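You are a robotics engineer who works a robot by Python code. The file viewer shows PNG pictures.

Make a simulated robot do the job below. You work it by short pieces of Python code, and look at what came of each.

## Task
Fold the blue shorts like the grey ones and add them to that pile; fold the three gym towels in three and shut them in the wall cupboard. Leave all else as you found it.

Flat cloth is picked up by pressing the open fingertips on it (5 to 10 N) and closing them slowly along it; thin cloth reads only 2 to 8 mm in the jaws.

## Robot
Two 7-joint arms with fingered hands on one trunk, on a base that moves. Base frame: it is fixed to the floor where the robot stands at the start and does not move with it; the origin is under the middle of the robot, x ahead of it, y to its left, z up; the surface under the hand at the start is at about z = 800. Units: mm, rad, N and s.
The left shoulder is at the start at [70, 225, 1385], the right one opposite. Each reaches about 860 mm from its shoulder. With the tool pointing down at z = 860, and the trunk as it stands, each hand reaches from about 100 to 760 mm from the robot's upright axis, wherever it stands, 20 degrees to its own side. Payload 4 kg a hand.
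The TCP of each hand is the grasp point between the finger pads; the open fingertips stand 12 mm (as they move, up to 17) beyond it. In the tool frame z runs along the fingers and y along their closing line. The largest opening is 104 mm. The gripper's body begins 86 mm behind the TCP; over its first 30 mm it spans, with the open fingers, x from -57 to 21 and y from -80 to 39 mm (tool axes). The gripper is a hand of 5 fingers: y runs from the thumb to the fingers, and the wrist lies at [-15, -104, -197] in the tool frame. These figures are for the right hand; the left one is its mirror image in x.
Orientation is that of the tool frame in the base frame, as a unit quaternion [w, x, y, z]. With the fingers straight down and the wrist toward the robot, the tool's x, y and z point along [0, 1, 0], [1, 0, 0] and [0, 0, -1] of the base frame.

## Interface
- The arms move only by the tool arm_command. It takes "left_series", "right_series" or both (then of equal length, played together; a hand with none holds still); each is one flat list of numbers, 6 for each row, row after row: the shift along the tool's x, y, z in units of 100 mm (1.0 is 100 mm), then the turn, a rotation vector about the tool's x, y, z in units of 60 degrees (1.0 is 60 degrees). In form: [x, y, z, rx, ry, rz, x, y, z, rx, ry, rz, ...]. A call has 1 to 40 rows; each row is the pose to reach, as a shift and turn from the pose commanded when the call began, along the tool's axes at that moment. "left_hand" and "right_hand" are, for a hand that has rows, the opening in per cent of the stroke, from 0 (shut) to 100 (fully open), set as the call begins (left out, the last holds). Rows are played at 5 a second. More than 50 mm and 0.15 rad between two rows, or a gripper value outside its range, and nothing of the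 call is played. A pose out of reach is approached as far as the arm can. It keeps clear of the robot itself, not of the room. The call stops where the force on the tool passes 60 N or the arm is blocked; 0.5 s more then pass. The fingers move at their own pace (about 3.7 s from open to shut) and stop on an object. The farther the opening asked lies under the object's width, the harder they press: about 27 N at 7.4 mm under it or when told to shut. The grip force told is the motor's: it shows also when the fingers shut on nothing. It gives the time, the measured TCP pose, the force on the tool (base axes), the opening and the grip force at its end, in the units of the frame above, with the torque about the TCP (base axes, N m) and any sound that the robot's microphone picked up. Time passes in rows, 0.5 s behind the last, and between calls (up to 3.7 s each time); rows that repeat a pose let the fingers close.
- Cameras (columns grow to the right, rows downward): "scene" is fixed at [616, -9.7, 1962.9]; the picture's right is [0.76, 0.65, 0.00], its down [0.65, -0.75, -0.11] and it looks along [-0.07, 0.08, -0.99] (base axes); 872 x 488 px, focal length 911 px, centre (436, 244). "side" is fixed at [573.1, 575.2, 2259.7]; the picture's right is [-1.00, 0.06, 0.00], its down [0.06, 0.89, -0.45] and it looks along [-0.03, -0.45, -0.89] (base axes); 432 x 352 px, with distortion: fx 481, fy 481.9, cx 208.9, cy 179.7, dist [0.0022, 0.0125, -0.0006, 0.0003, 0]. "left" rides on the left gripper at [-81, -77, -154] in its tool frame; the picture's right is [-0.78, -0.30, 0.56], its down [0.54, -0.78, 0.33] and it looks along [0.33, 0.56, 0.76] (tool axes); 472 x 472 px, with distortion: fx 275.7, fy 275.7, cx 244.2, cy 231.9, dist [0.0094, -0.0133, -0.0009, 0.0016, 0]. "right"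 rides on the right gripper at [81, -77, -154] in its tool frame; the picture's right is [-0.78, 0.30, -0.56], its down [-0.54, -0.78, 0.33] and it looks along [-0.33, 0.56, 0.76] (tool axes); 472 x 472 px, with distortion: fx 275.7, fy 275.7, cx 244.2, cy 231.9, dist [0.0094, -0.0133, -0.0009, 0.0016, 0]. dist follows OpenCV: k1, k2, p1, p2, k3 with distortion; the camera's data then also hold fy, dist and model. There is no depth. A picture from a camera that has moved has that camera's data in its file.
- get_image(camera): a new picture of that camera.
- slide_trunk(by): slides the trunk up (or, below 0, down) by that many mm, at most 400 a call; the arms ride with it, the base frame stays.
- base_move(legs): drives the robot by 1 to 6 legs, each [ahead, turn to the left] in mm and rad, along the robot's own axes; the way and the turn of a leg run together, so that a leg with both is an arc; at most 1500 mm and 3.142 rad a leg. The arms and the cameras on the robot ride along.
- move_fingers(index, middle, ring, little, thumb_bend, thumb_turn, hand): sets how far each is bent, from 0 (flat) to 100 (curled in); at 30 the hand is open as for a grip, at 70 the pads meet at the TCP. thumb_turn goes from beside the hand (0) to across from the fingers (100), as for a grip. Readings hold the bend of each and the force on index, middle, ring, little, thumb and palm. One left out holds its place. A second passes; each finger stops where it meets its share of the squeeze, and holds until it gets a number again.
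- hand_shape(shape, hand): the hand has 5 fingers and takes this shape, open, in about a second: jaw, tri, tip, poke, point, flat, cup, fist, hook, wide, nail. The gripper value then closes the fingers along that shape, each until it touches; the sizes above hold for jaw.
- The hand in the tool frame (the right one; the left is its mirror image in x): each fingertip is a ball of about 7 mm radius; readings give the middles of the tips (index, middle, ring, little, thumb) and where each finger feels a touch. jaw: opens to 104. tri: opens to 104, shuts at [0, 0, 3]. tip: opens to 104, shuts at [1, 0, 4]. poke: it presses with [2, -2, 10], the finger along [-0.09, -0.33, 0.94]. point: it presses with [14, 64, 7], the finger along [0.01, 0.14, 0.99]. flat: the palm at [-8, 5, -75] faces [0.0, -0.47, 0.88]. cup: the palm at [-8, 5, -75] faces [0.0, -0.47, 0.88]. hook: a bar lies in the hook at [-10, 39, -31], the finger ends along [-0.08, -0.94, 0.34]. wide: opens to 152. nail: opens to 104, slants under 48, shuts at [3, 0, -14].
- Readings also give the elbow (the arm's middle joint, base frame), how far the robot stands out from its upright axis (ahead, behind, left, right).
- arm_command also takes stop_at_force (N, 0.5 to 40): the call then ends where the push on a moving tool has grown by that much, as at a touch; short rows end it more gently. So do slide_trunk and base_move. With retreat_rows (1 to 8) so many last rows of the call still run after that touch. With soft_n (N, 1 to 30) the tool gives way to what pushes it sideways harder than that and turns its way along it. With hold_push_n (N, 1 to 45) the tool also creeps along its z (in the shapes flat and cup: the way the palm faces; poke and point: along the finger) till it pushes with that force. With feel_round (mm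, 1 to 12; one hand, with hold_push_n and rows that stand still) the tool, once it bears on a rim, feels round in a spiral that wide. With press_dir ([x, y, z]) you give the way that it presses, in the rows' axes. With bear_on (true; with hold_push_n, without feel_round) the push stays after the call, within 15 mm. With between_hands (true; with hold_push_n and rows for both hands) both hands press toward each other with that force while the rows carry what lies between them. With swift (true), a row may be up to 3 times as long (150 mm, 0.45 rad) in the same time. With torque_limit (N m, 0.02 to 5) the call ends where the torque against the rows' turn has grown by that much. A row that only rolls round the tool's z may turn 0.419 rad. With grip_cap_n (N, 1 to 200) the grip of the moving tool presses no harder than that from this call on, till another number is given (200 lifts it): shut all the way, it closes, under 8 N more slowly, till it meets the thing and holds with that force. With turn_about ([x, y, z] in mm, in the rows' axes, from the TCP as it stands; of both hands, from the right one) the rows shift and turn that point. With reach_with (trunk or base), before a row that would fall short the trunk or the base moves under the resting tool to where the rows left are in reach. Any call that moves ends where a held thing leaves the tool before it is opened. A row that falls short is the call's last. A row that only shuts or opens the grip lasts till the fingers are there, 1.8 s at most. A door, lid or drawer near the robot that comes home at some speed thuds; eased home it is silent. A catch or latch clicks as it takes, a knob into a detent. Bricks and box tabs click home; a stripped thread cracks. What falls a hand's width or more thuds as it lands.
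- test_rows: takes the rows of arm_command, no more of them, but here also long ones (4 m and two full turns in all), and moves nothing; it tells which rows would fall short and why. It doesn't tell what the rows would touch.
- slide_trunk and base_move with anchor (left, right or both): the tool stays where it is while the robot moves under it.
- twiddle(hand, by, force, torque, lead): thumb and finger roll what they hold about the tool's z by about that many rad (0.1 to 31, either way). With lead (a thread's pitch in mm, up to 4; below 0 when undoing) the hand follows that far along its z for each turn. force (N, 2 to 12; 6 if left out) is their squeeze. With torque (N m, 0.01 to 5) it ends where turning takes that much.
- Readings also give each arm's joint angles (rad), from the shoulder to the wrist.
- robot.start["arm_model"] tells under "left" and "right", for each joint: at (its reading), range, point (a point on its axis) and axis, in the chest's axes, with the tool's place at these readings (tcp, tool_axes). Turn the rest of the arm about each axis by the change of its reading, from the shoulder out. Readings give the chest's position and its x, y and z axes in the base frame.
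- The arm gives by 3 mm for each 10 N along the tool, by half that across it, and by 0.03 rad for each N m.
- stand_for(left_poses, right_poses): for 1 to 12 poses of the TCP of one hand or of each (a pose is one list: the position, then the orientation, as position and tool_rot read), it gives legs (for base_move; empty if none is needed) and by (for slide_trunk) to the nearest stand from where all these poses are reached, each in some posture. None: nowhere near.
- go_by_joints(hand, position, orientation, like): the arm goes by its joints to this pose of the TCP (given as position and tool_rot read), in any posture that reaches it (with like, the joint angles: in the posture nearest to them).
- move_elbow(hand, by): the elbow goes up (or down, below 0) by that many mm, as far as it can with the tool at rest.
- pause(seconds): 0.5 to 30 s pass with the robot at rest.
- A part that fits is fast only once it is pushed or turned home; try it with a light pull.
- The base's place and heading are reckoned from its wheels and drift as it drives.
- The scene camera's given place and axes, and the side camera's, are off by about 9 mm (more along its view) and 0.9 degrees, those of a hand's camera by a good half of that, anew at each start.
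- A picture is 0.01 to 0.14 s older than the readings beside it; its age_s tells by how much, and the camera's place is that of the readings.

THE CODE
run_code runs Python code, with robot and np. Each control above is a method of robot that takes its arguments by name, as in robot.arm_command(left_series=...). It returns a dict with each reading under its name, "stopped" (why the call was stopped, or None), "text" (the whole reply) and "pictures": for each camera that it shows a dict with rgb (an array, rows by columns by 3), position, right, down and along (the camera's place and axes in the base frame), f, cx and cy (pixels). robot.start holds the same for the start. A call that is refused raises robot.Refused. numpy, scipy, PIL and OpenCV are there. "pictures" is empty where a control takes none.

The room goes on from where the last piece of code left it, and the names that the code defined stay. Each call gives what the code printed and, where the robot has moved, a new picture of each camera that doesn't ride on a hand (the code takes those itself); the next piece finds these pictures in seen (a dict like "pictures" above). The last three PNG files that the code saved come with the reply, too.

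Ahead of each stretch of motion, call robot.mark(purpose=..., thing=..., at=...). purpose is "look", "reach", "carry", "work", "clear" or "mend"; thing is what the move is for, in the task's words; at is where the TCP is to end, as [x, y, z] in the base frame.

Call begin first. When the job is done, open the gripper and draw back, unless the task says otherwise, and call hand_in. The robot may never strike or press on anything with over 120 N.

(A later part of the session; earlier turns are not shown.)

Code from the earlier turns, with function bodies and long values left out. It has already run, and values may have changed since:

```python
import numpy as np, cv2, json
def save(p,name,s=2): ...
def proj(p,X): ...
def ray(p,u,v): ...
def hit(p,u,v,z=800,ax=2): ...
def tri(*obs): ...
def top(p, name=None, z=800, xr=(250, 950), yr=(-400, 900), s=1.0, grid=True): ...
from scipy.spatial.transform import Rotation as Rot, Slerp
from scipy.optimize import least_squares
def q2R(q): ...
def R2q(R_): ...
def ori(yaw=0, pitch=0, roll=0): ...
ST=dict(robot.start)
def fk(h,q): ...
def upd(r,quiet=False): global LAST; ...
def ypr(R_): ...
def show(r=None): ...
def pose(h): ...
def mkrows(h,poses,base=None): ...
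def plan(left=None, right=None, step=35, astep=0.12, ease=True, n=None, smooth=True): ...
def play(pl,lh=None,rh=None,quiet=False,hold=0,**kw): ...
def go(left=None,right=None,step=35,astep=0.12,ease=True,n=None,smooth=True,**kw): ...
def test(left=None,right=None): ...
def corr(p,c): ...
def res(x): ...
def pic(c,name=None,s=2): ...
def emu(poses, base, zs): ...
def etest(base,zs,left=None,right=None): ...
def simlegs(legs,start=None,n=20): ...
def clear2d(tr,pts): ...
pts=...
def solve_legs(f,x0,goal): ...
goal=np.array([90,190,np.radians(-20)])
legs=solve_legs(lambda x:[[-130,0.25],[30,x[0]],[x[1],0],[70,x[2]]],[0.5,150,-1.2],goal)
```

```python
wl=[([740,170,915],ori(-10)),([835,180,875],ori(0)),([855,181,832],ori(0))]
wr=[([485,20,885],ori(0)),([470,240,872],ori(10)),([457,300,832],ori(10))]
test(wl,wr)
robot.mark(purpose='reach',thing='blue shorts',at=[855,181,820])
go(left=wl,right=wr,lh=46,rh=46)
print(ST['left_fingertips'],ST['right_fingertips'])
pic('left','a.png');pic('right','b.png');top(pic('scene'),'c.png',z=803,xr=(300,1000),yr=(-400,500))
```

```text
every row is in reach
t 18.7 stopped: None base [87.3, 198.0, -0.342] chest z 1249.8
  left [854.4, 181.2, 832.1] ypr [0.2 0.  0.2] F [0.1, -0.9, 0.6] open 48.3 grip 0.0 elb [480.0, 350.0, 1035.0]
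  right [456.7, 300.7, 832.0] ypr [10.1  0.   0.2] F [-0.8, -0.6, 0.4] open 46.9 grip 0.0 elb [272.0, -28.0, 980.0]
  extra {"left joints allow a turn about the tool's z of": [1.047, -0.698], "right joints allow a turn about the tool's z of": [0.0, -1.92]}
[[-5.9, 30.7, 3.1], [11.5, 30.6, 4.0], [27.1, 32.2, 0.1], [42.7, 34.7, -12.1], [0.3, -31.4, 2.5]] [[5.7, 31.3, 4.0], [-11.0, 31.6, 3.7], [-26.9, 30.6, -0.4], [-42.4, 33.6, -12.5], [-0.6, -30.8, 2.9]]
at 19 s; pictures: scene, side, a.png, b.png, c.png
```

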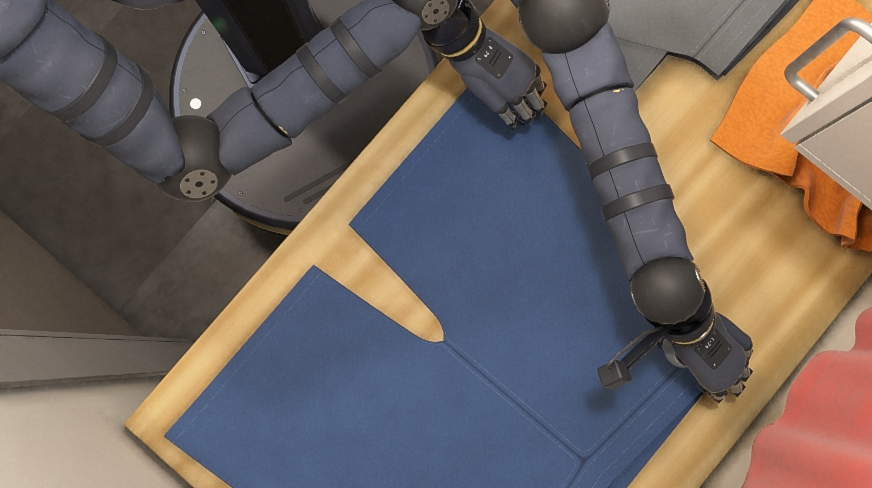

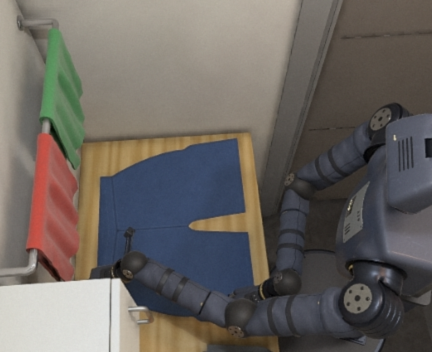

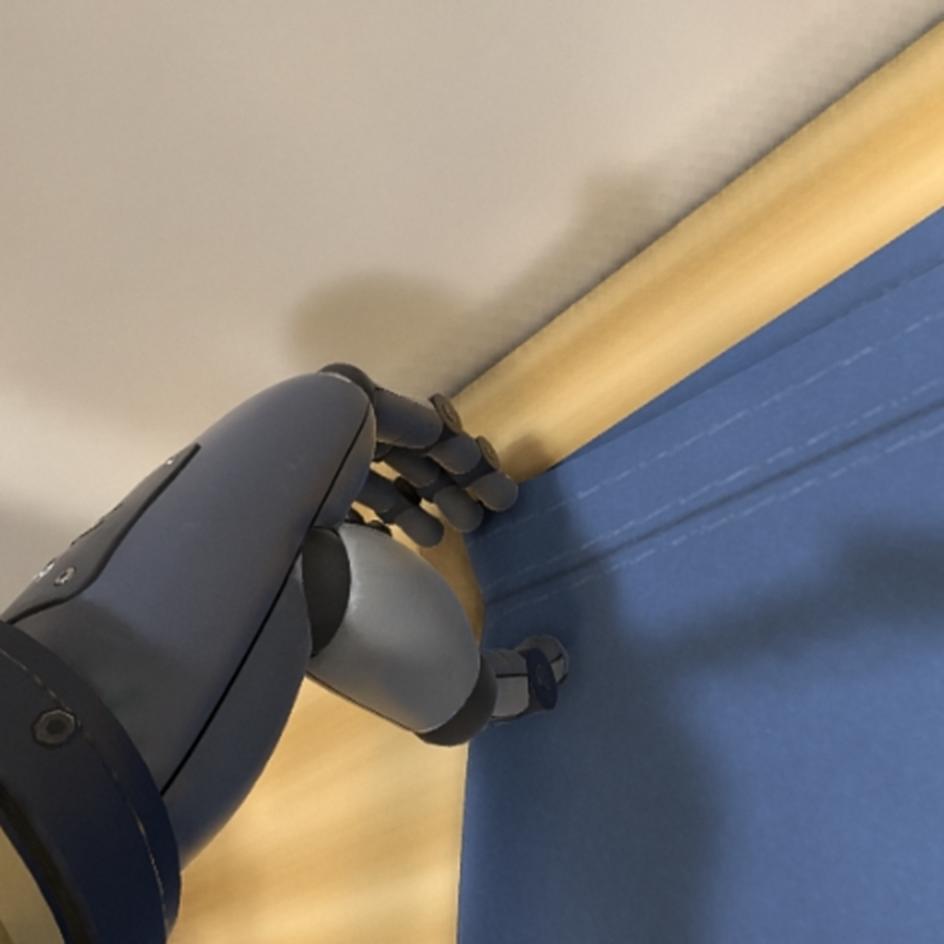

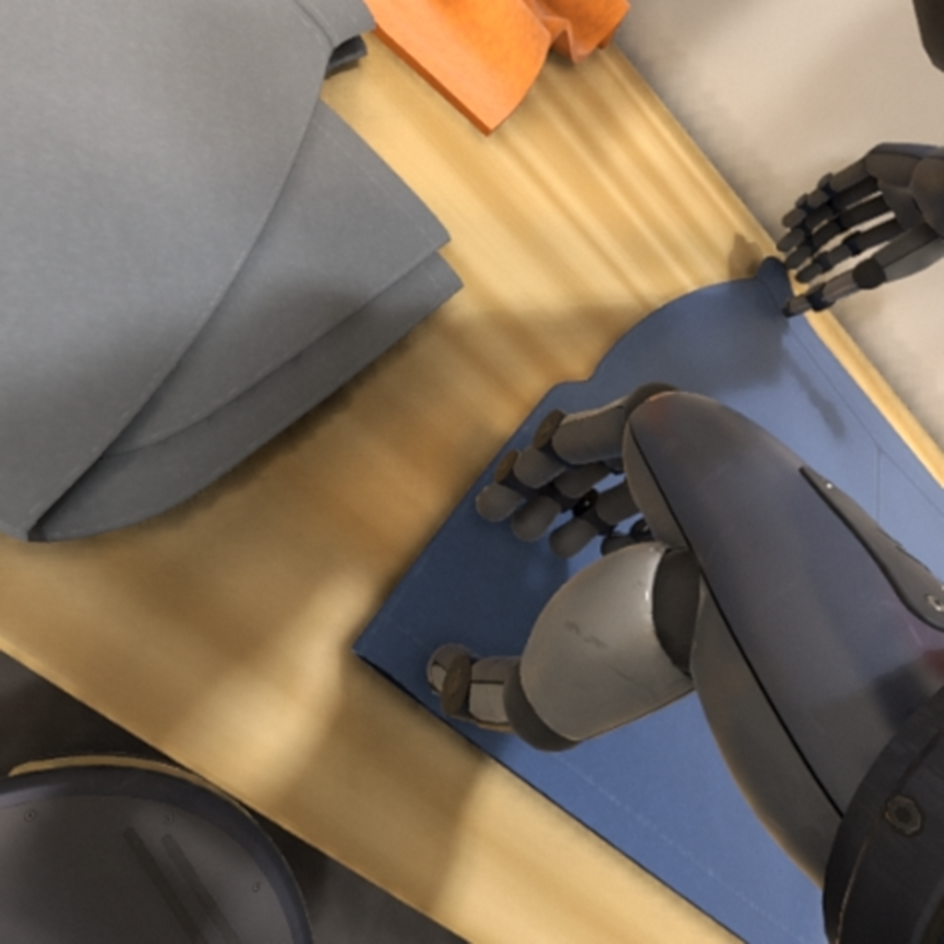

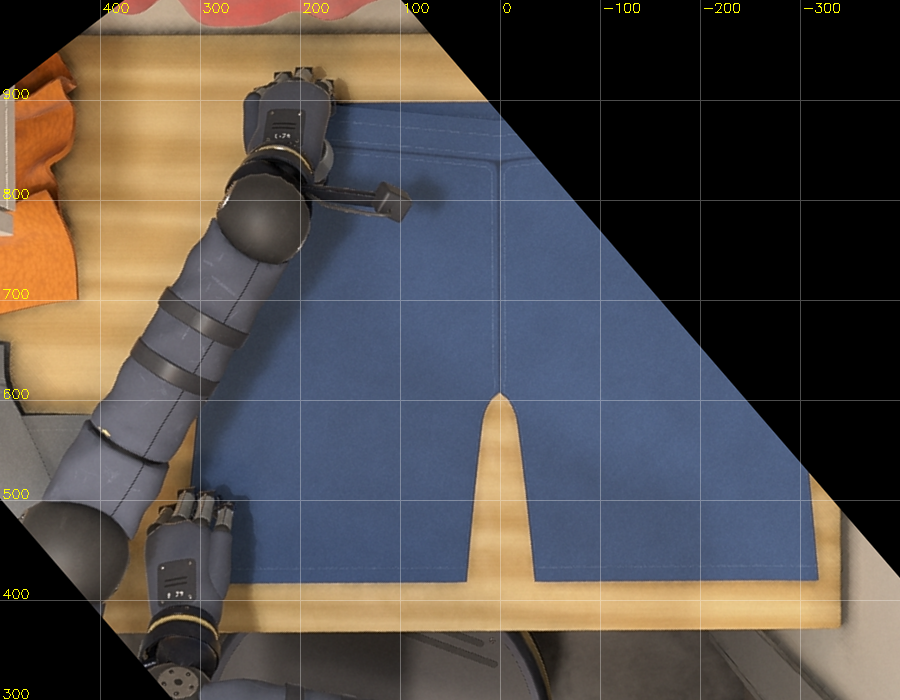

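```python
def rows(*segs):
    out=[]
    for s in segs: out+=[s[0]/100,s[1]/100,s[2]/100,0,0,0]
    return [float(x) for x in out]
def ff():
    for h in('left','right'): print('  ',h,'ff',ST[h+'_finger forces'],'tips',ST[h+'_fingertips'])
dn=rows((0,0,6),(0,0,12),*[(0,0,14)]*6)
upd(robot.arm_command(left_series=dn,right_series=dn,hold_push_n=7));ff()
sh=[min(1,(i+1)/9)*20 for i in range(13)]
r=upd(robot.arm_command(left_series=rows(*[(0,-s,0) for s in sh]),right_series=rows(*[(0,s,0) for s in sh]),left_hand=0,right_hand=0,hold_push_n=7));ff()
pic('left','a.png');pic('right','b.png')
```

```text
t 20.8 stopped: None base [87.3, 198.0, -0.342] chest z 1249.8
  left [855.0, 181.1, 814.1] ypr [0.2 0.6 0.2] F [0.8, -1.5, 7.3] open 46.0 grip 0.1 elb [479.0, 345.0, 1034.0]
  right [456.2, 300.4, 813.7] ypr [10.1  0.2  0.1] F [1.1, -0.4, 6.6] open 47.5 grip 0.1 elb [265.9, -29.0, 976.0]
  extra {'left_mean force': [1.1, -1.54, 6.58], 'right_mean force': [0.92, -0.67, 7.78], "left joints allow a turn about the tool's z of": [0.873, -0.698], "right joints allow a turn about the tool's z of": [0.0, -1.92]}
   left ff [0.0, 0.1, 0.0, 0.0, 0.0, 0.0] tips [[-5.5, 30.4, 4.0], [11.5, 30.6, 4.0], [27.1, 32.2, 0.1], [42.7, 34.7, -12.1], [-0.2, -31.9, 3.4]]
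   right ff [0.1, 0.1, 0.0, 0.1, 0.1, 0.1] tips [[5.7, 31.3, 4.0], [-11.0, 31.6, 3.7], [-26.9, 30.6, -0.4], [-42.4, 33.6, -12.5], [0.0, -32.1, 3.2]]
t 23.7 stopped: None base [87.3, 198.0, -0.342] chest z 1249.9
  left [834.2, 181.2, 815.7] ypr [0.2 0.2 0.1] F [0.5, -1.0, 7.4] open 0.0 grip 27.1 elb [465.0, 357.0, 1018.0]
  right [475.8, 303.5, 815.4] ypr [10.1  0.3  0.1] F [0.3, -1.3, 7.8] open 0.0 grip 27.1 elb [274.0, -22.0, 982.0]
  extra {'left_mean force': [0.96, -1.23, 7.77], 'right_mean force': [-0.33, -0.14, 6.96], "left joints allow a turn about the tool's z of": [1.222, -0.349], "right joints allow a turn about the tool's z of": [0.0, -1.745]}
   left ff [0.0, 0.0, 0.0, 0.1, 0.1, 0.0] tips [[-6.9, 5.9, 5.3], [11.2, 5.2, 5.8], [27.9, -0.7, 1.5], [43.0, 1.4, -12.1], [-0.9, -8.4, 4.1]]
   right ff [0.0, 0.0, 0.0, 0.0, 0.0, 0.0] tips [[6.0, 1.7, 3.7], [-10.6, 3.5, 3.8], [-28.2, 0.1, -0.3], [-42.1, 2.1, -11.4], [-1.3, -11.5, 2.4]]
at 24 s; pictures: scene, side, a.png, b.png
```

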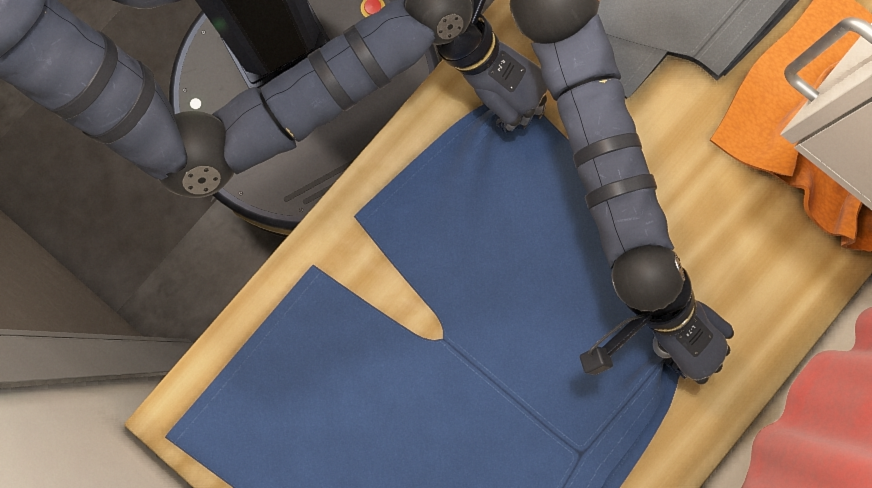

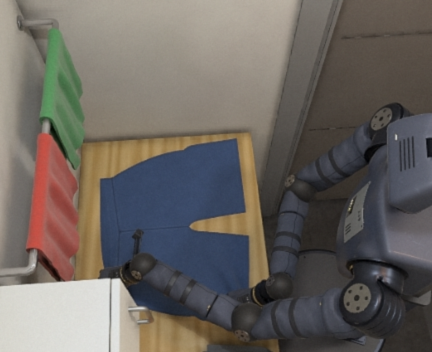

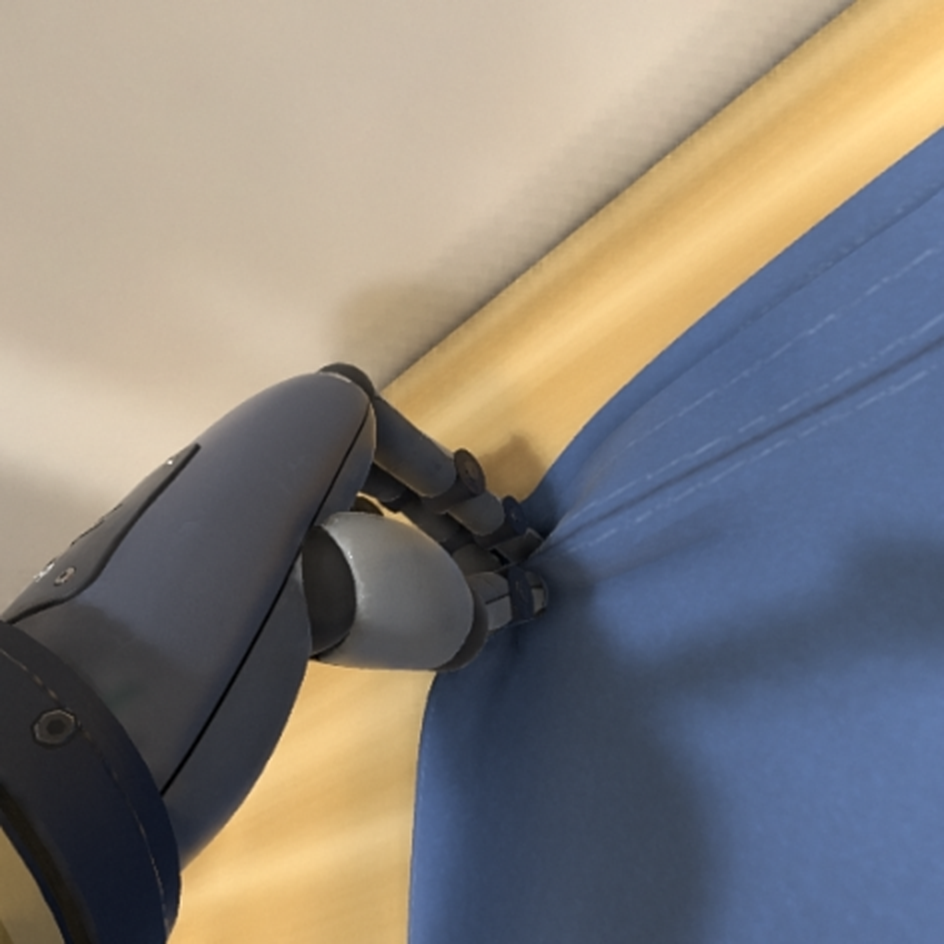

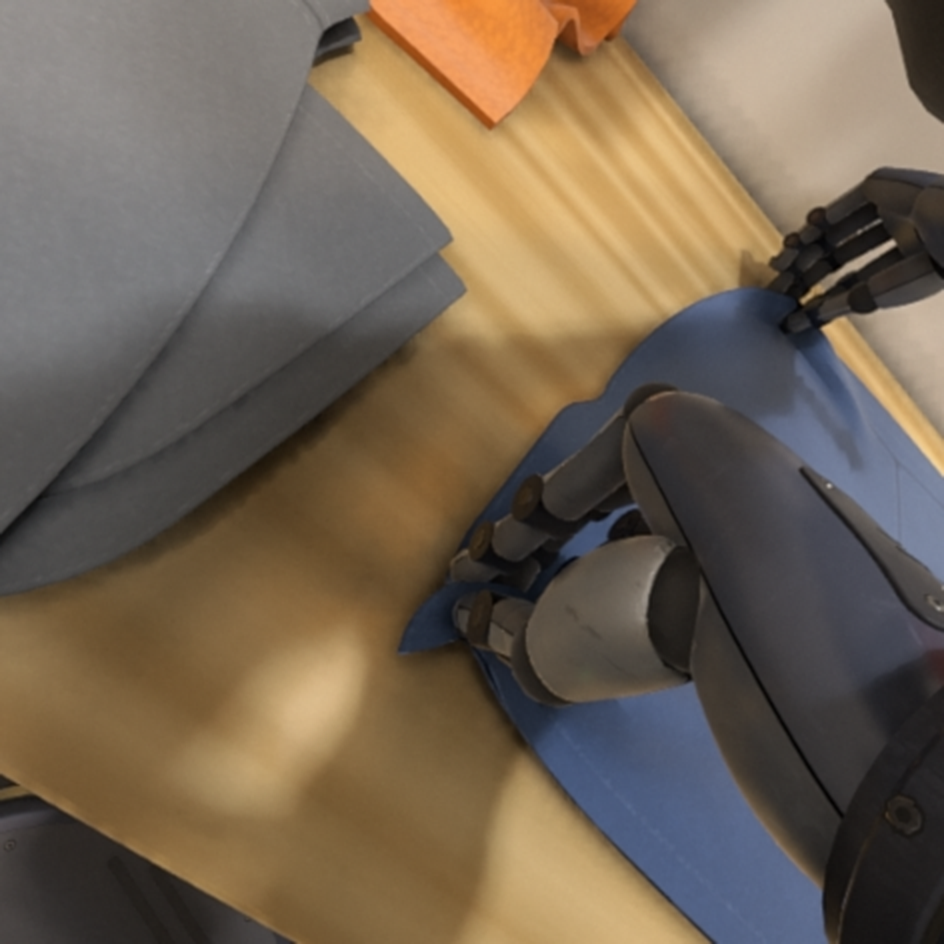

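```python
robot.mark(purpose='work',thing='blue shorts',at=[840,150,875])
go(left=[([836,175,840],ori(0,0,-3)),([838,150,872],ori(0,5,-8))],right=[([474,295,850],ori(10,0,-3)),([470,250,905],ori(8,3,-8))],step=20);ff()
pic('left','a.png');pic('right','b.png');top(pic('scene'),'c.png',z=803,xr=(300,1000),yr=(-400,500))
```

```text
t 25.0 stopped: stopped in row 1 (right hand): the arm was blocked (arm near the robot's body); the commanded pose is now the measured one base [87.3, 198.0, -0.342] chest z 1249.7
  left [835.1, 181.0, 816.4] ypr [0.2 0.1 0.2] F [-0.4, 0.4, 4.0] open 0.0 grip 26.8 elb [466.0, 357.0, 1018.0]
  right [476.9, 303.4, 816.3] ypr [10.1  0.4  0. ] F [0.1, -0.3, 3.4] open 0.0 grip 26.9 elb [274.0, -22.0, 982.0]
  extra {"left joints allow a turn about the tool's z of": [1.222, -0.349], "right joints allow a turn about the tool's z of": [0.0, -1.745], 'stops so far': 1, 'stopped in row 1 (right hand)': "the arm was blocked (arm near the robot's body); the commanded pose is now the measured one"}
   left ff [0.0, 0.1, 0.0, 0.0, 0.0, 0.1] tips [[-6.9, 5.9, 5.3], [11.2, 5.2, 5.8], [27.9, -0.7, 1.5], [43.0, 1.4, -12.1], [-0.9, -8.4, 4.1]]
   right ff [0.1, 0.1, 0.0, 0.0, 0.0, 0.0] tips [[5.9, 1.6, 3.8], [-10.6, 3.5, 3.8], [-28.2, 0.1, -0.3], [-42.1, 2.1, -11.4], [-2.0, -11.7, 3.8]]
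at 25 s; pictures: scene, side, a.png, b.png, c.png
```

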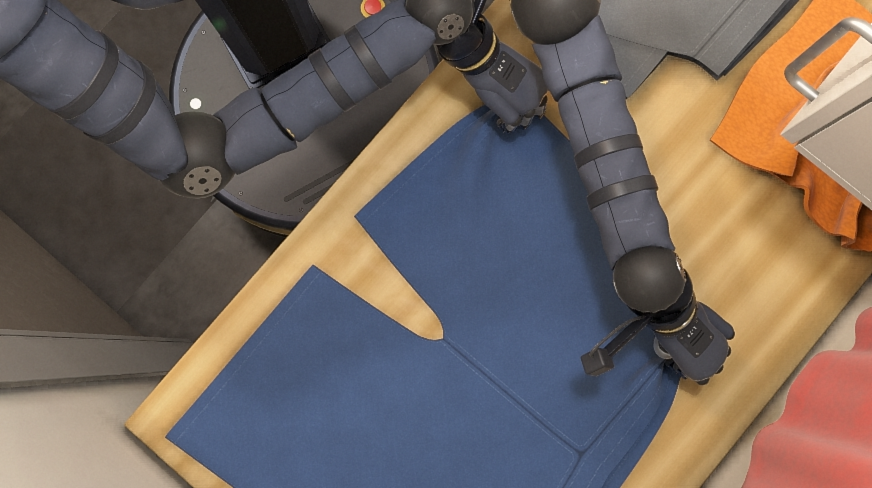

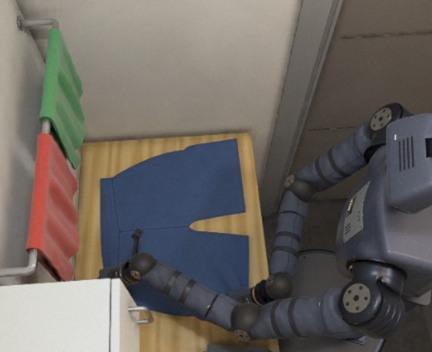

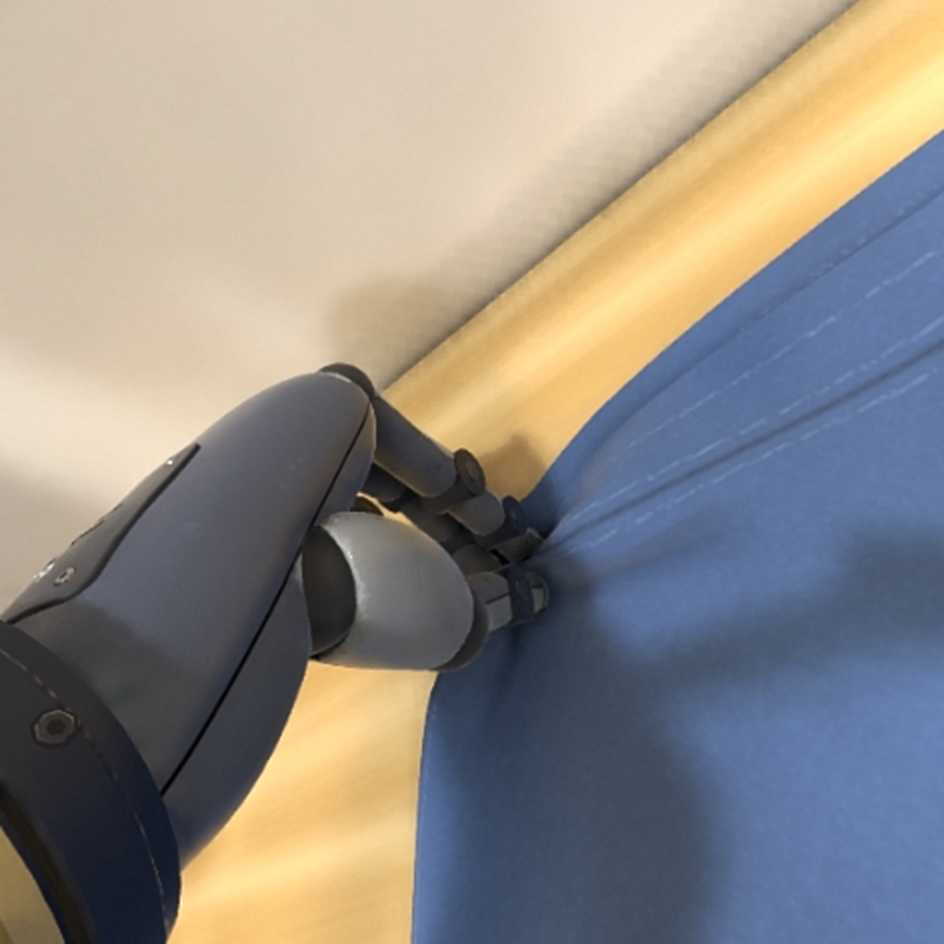

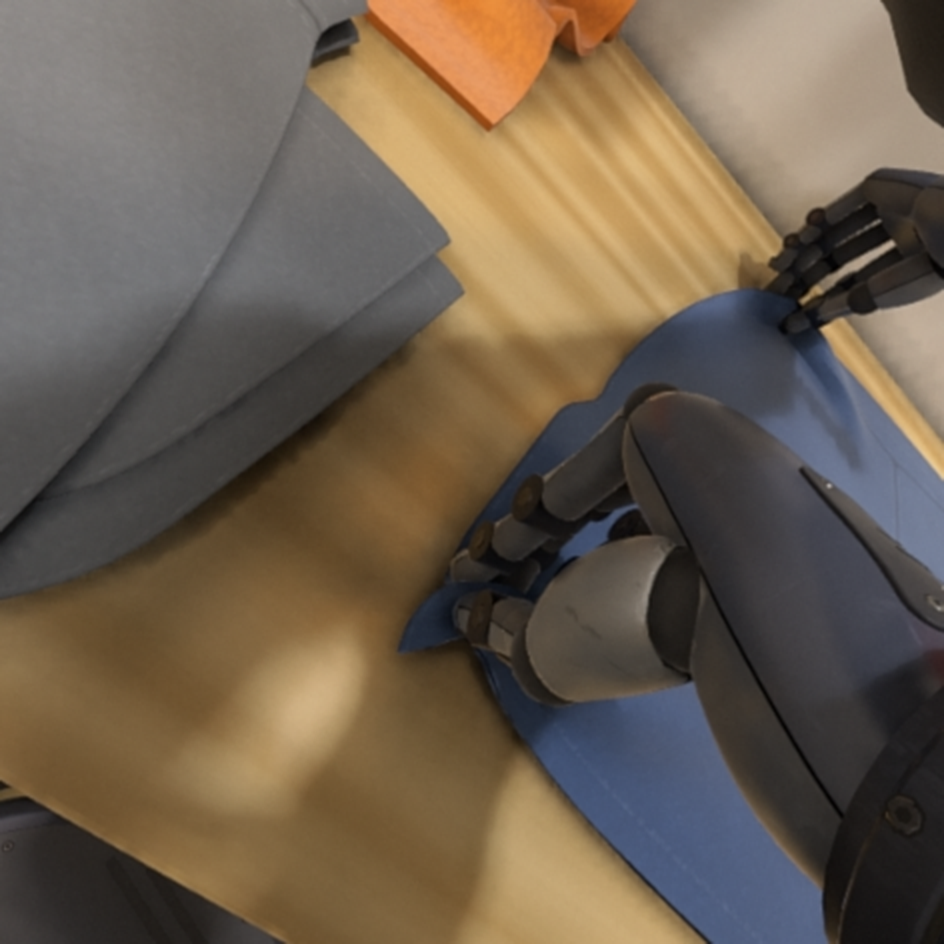

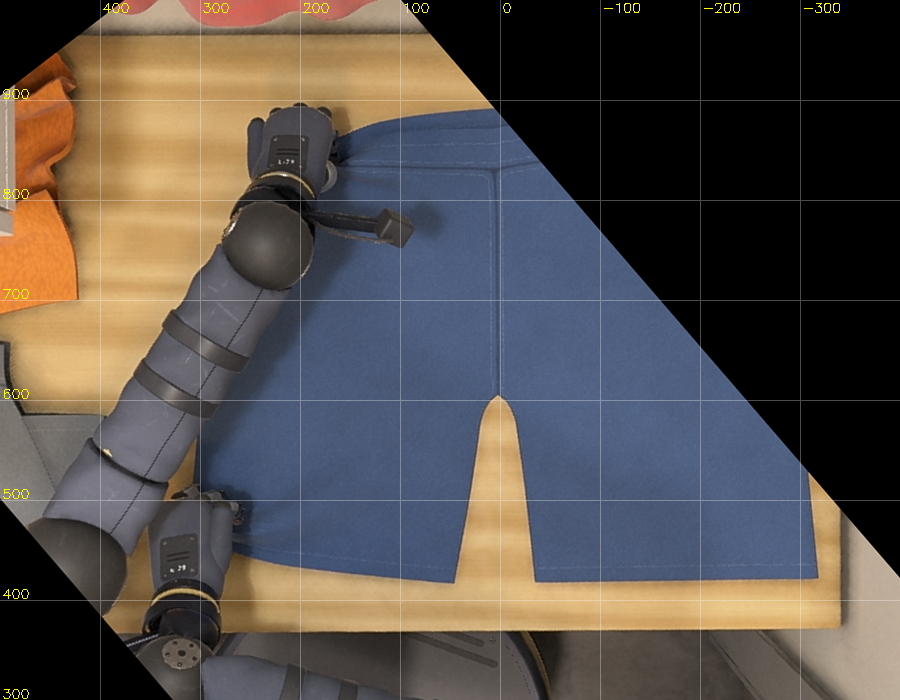

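```python
robot.mark(purpose='mend',thing='blue shorts',at=[835,181,816])
upd(robot.move_elbow(hand='left',by=110))
wl=[([836,175,840],ori(0,0,-3)),([838,150,872],ori(0,5,-8))];wr=[([476,290,845],ori(10,0,-3)),([474,240,900],ori(8,3,-8))]
t=test(wl,wr)
if 'every row' in t['text']:
    robot.mark(purpose='work',thing='blue shorts',at=[838,150,872])
    go(left=wl,right=wr,step=20)
pic('left','a.png');pic('right','b.png');top(pic('scene'),'c.png',z=803,xr=(300,1000),yr=(-400,500))
```

```text
t 26.9 stopped: None base [87.3, 198.0, -0.342] chest z 1249.3
  left [835.1, 181.0, 816.4] ypr [0.2 0.2 0.2] F [0.8, -0.1, 4.2] open 0.0 grip 27.0 elb [534.0, 411.0, 1120.0]
  right [476.7, 303.2, 816.1] ypr [10.1  0.4  0. ] F [0.5, 0.1, 3.9] open 0.0 grip 27.0 elb [274.0, -22.0, 982.0]
  extra {'stops so far': 1}
every row is in reach
t 29.0 stopped: None base [87.3, 198.0, -0.342] chest z 1249.5
  left [838.2, 149.7, 870.1] ypr [-0.2  4.8 -8.2] F [0.4, -0.3, 0.0] open 0.0 grip 27.2 elb [538.0, 432.0, 1135.0]
  right [474.7, 240.1, 898.5] ypr [ 8.1  2.9 -7.9] F [0.9, -1.4, -0.5] open 0.0 grip 26.9 elb [307.0, -60.0, 1009.0]
  extra {"left joints allow a turn about the tool's z of": [0.524, -1.047], "right joints allow a turn about the tool's z of": [0.175, -2.618], 'stops so far': 1}
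at 30 s; pictures: scene, side, a.png, b.png, c.png
```

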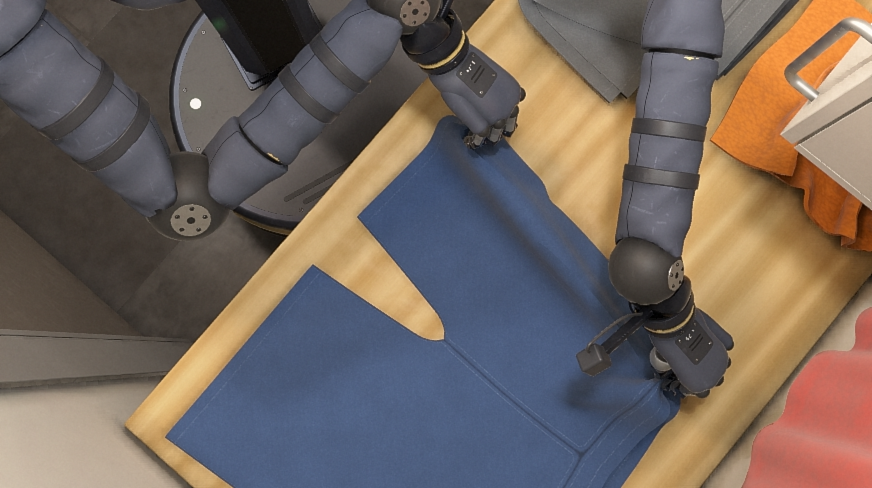

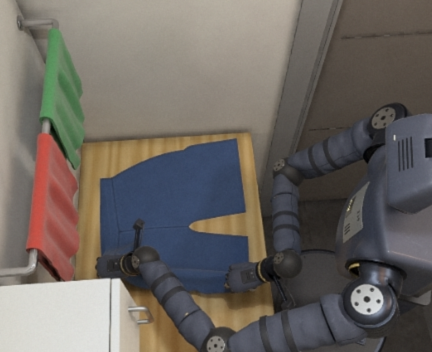

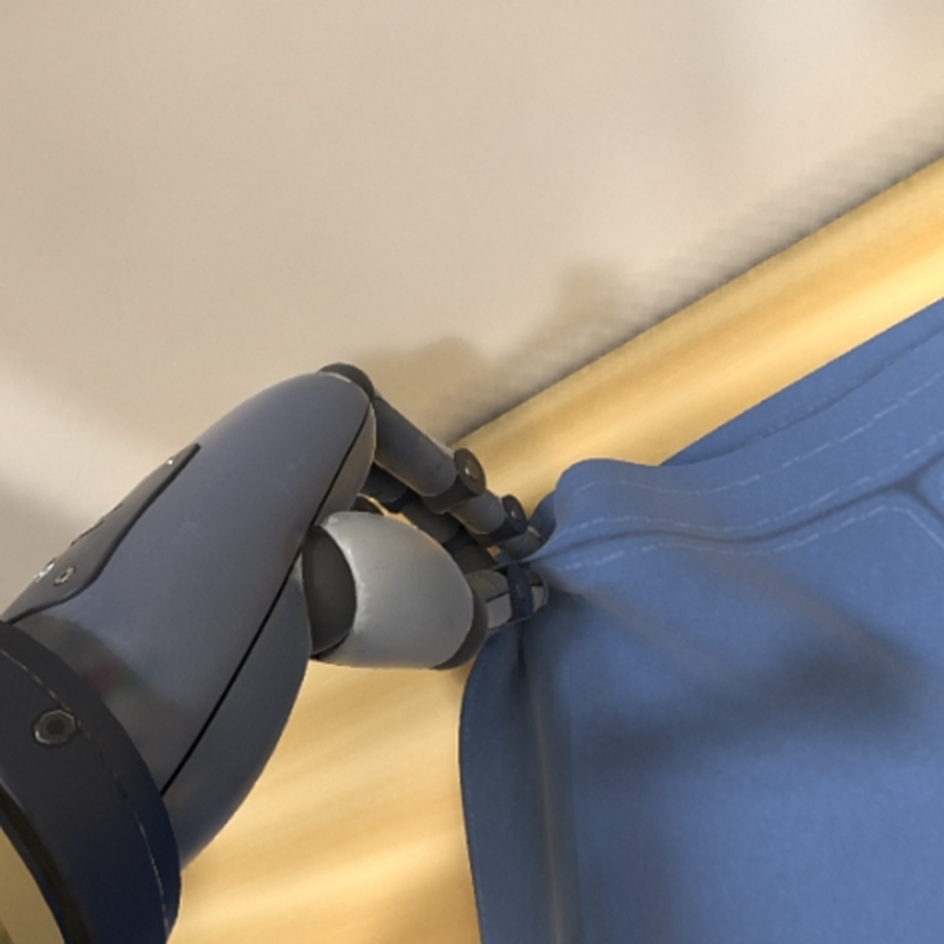

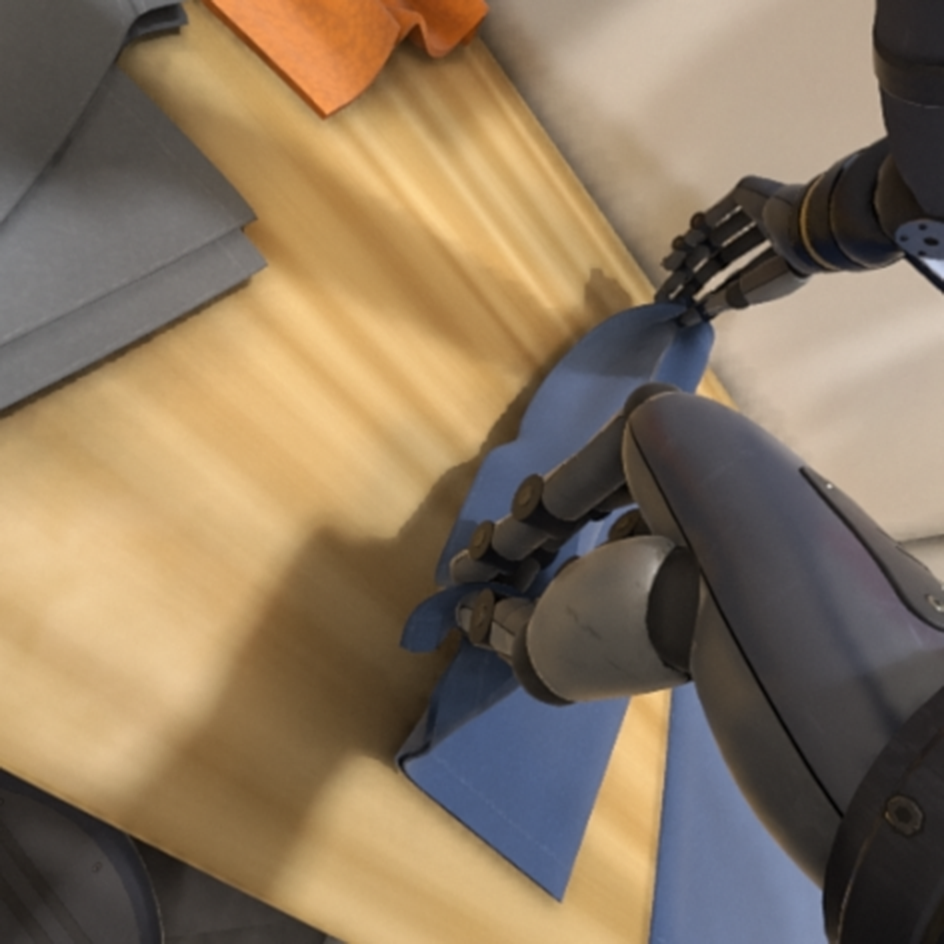

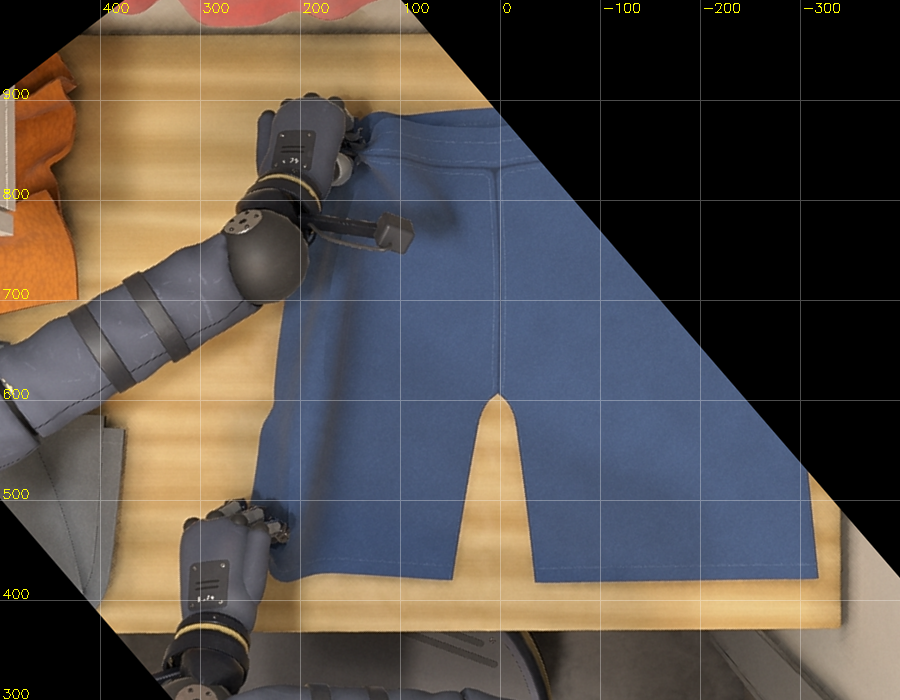

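```python
wl=[([840,105,920],ori(0,8,-20)),([842,30,950],ori(0,10,-35))];wr=[([470,160,990],ori(5,5,-20)),([466,45,1045],ori(0,5,-35))]
t=test(wl,wr)
robot.mark(purpose='work',thing='blue shorts',at=[842,30,950])
if 'every row' in t['text']:
    r=go(left=wl,right=wr,step=25)
    if not r['stopped']:
        upd(robot.base_move(legs=[[0,-0.52]],anchor='both'))
pic('left','a.png');pic('right','b.png');top(pic('scene'),'c.png',z=803,xr=(300,1000),yr=(-400,500))
```

```text
every row is in reach
t 32.5 stopped: None base [87.3, 198.0, -0.342] chest z 1247.9
  left [841.9, 30.0, 949.5] ypr [ -0.1  10.  -34.8] F [-2.1, 3.3, 1.8] open 0.0 grip 27.2 elb [537.0, 402.0, 1122.0]
  right [465.7, 45.3, 1045.0] ypr [  0.2   4.8 -34.9] F [0.5, 0.5, -0.8] open 0.0 grip 26.8 elb [388.0, -157.0, 1287.0]
  extra {"left joints allow a turn about the tool's z of": [1.396, -1.396], "right joints allow a turn about the tool's z of": [0.873, -3.491], 'stops so far': 1}
t 37.6 stopped: None base [90.6, 195.5, -0.862] chest z 1250.7
  left [841.7, 28.2, 949.3] ypr [ -0.4  10.2 -35. ] F [0.7, -0.5, 1.1] open 0.0 grip 27.6 elb [601.0, 420.0, 1176.0]
  right [466.0, 44.5, 1045.1] ypr [  0.1   4.7 -34.8] F [0.8, 0.4, 0.9] open 0.0 grip 27.2 elb [260.0, -149.0, 1285.0]
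  extra {'stops so far': 1}
at 38 s; pictures: scene, side, a.png, b.png, c.png
```

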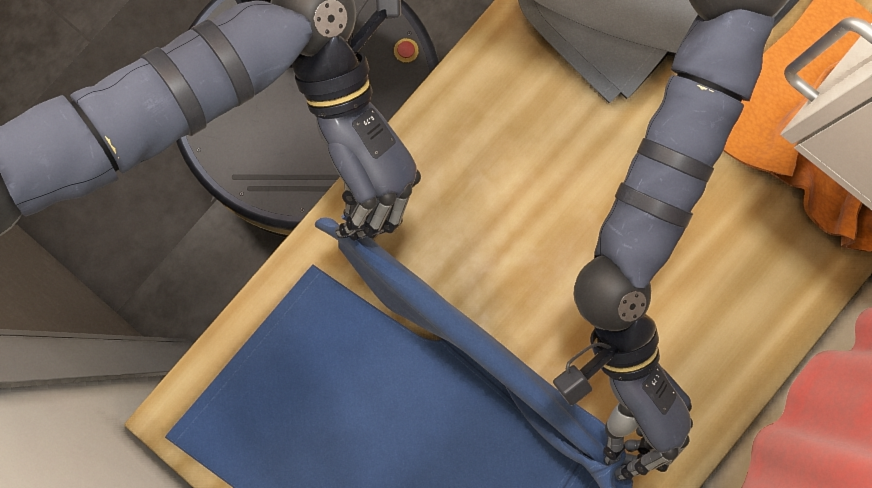

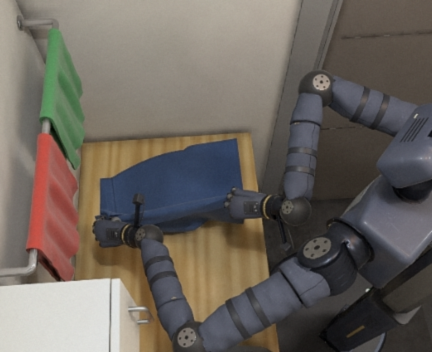

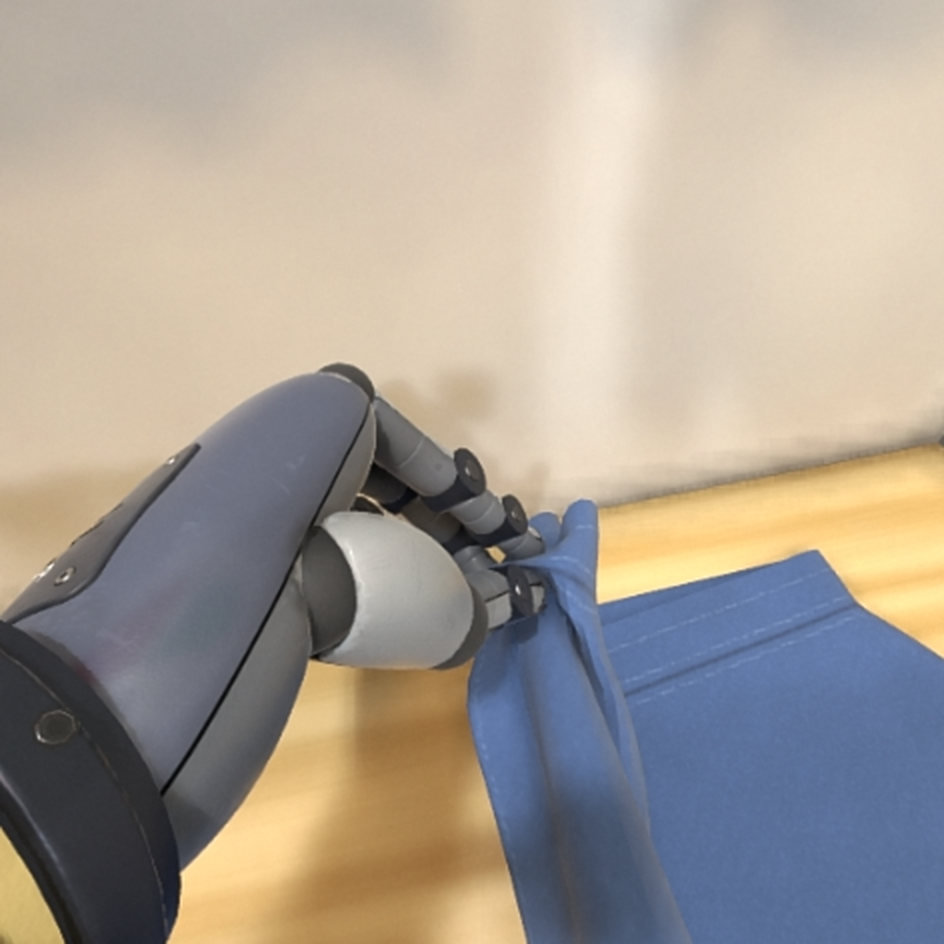

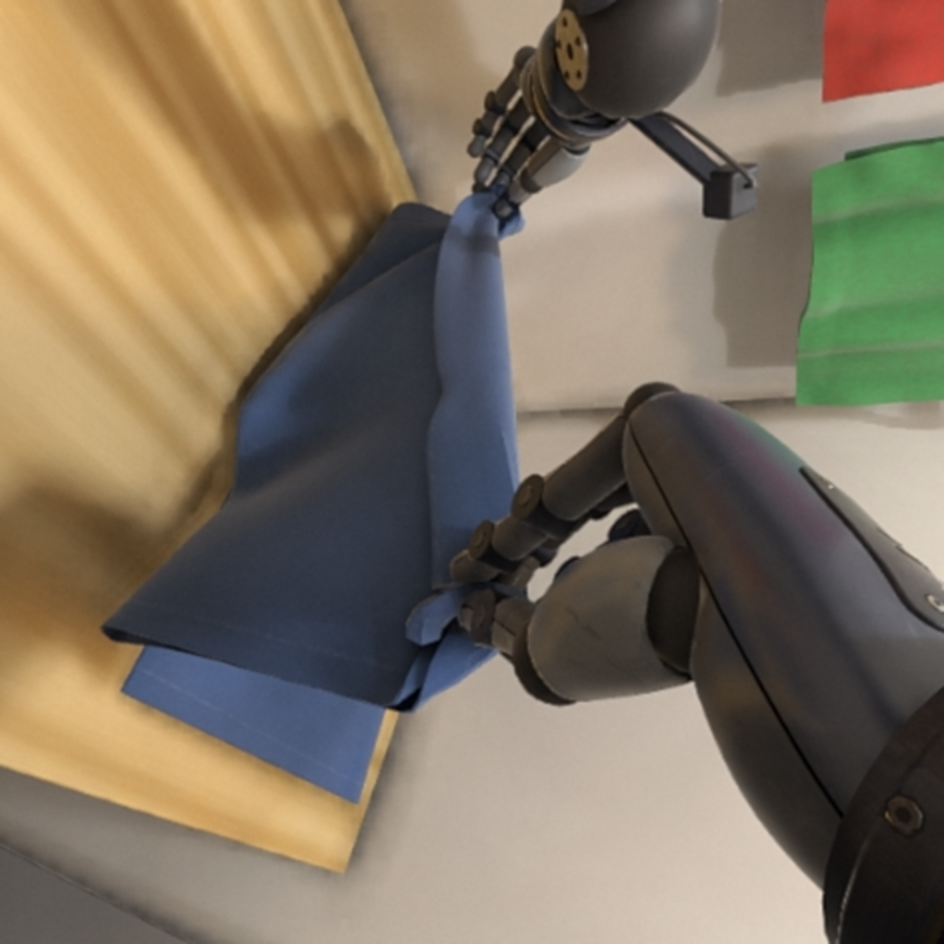

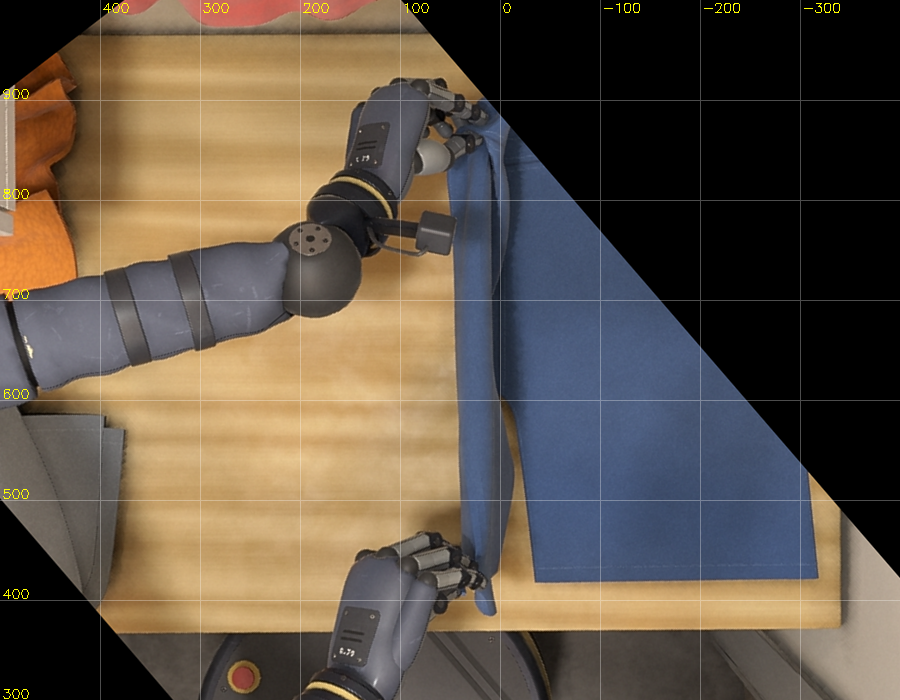

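```python
wl=[([842,-40,938],ori(-5,10,-22)),([842,-100,900],ori(-10,10,-10))];wr=[([466,-70,1030],ori(0,5,-28)),([466,-175,965],ori(0,3,-20))]
wl2=[([842,-140,860],ori(-12,8,-3)),([842,-158,832],ori(-12,5,0))];wr2=[([468,-245,895],ori(0,0,-16)),([470,-272,832],ori(0,0,-15))]
t=test(wl+wl2,wr+wr2)
robot.mark(purpose='work',thing='blue shorts',at=[842,-158,832])
if 'every row' in t['text']:
    r=go(left=wl,right=wr,step=25)
pic('left','a.png');pic('right','b.png');top(pic('scene'),'c.png',z=803,xr=(300,1000),yr=(-400,500))
```

```text
every row is in reach
t 40.9 stopped: None base [90.6, 195.5, -0.861] chest z 1250.3
  left [842.1, -100.1, 900.5] ypr [-10.   10.  -10.1] F [-2.5, -2.4, -0.1] open 0.0 grip 26.9 elb [615.0, 255.9, 1134.0]
  right [466.8, -175.6, 965.2] ypr [  0.1   3.2 -20.1] F [1.2, 0.3, 0.8] open 0.0 grip 26.9 elb [96.0, -299.0, 1178.0]
  extra {"left joints allow a turn about the tool's z of": [0.698, -1.222], "right joints allow a turn about the tool's z of": [1.222, -3.142], 'stops so far': 1}
at 41 s; pictures: scene, side, a.png, b.png, c.png
```

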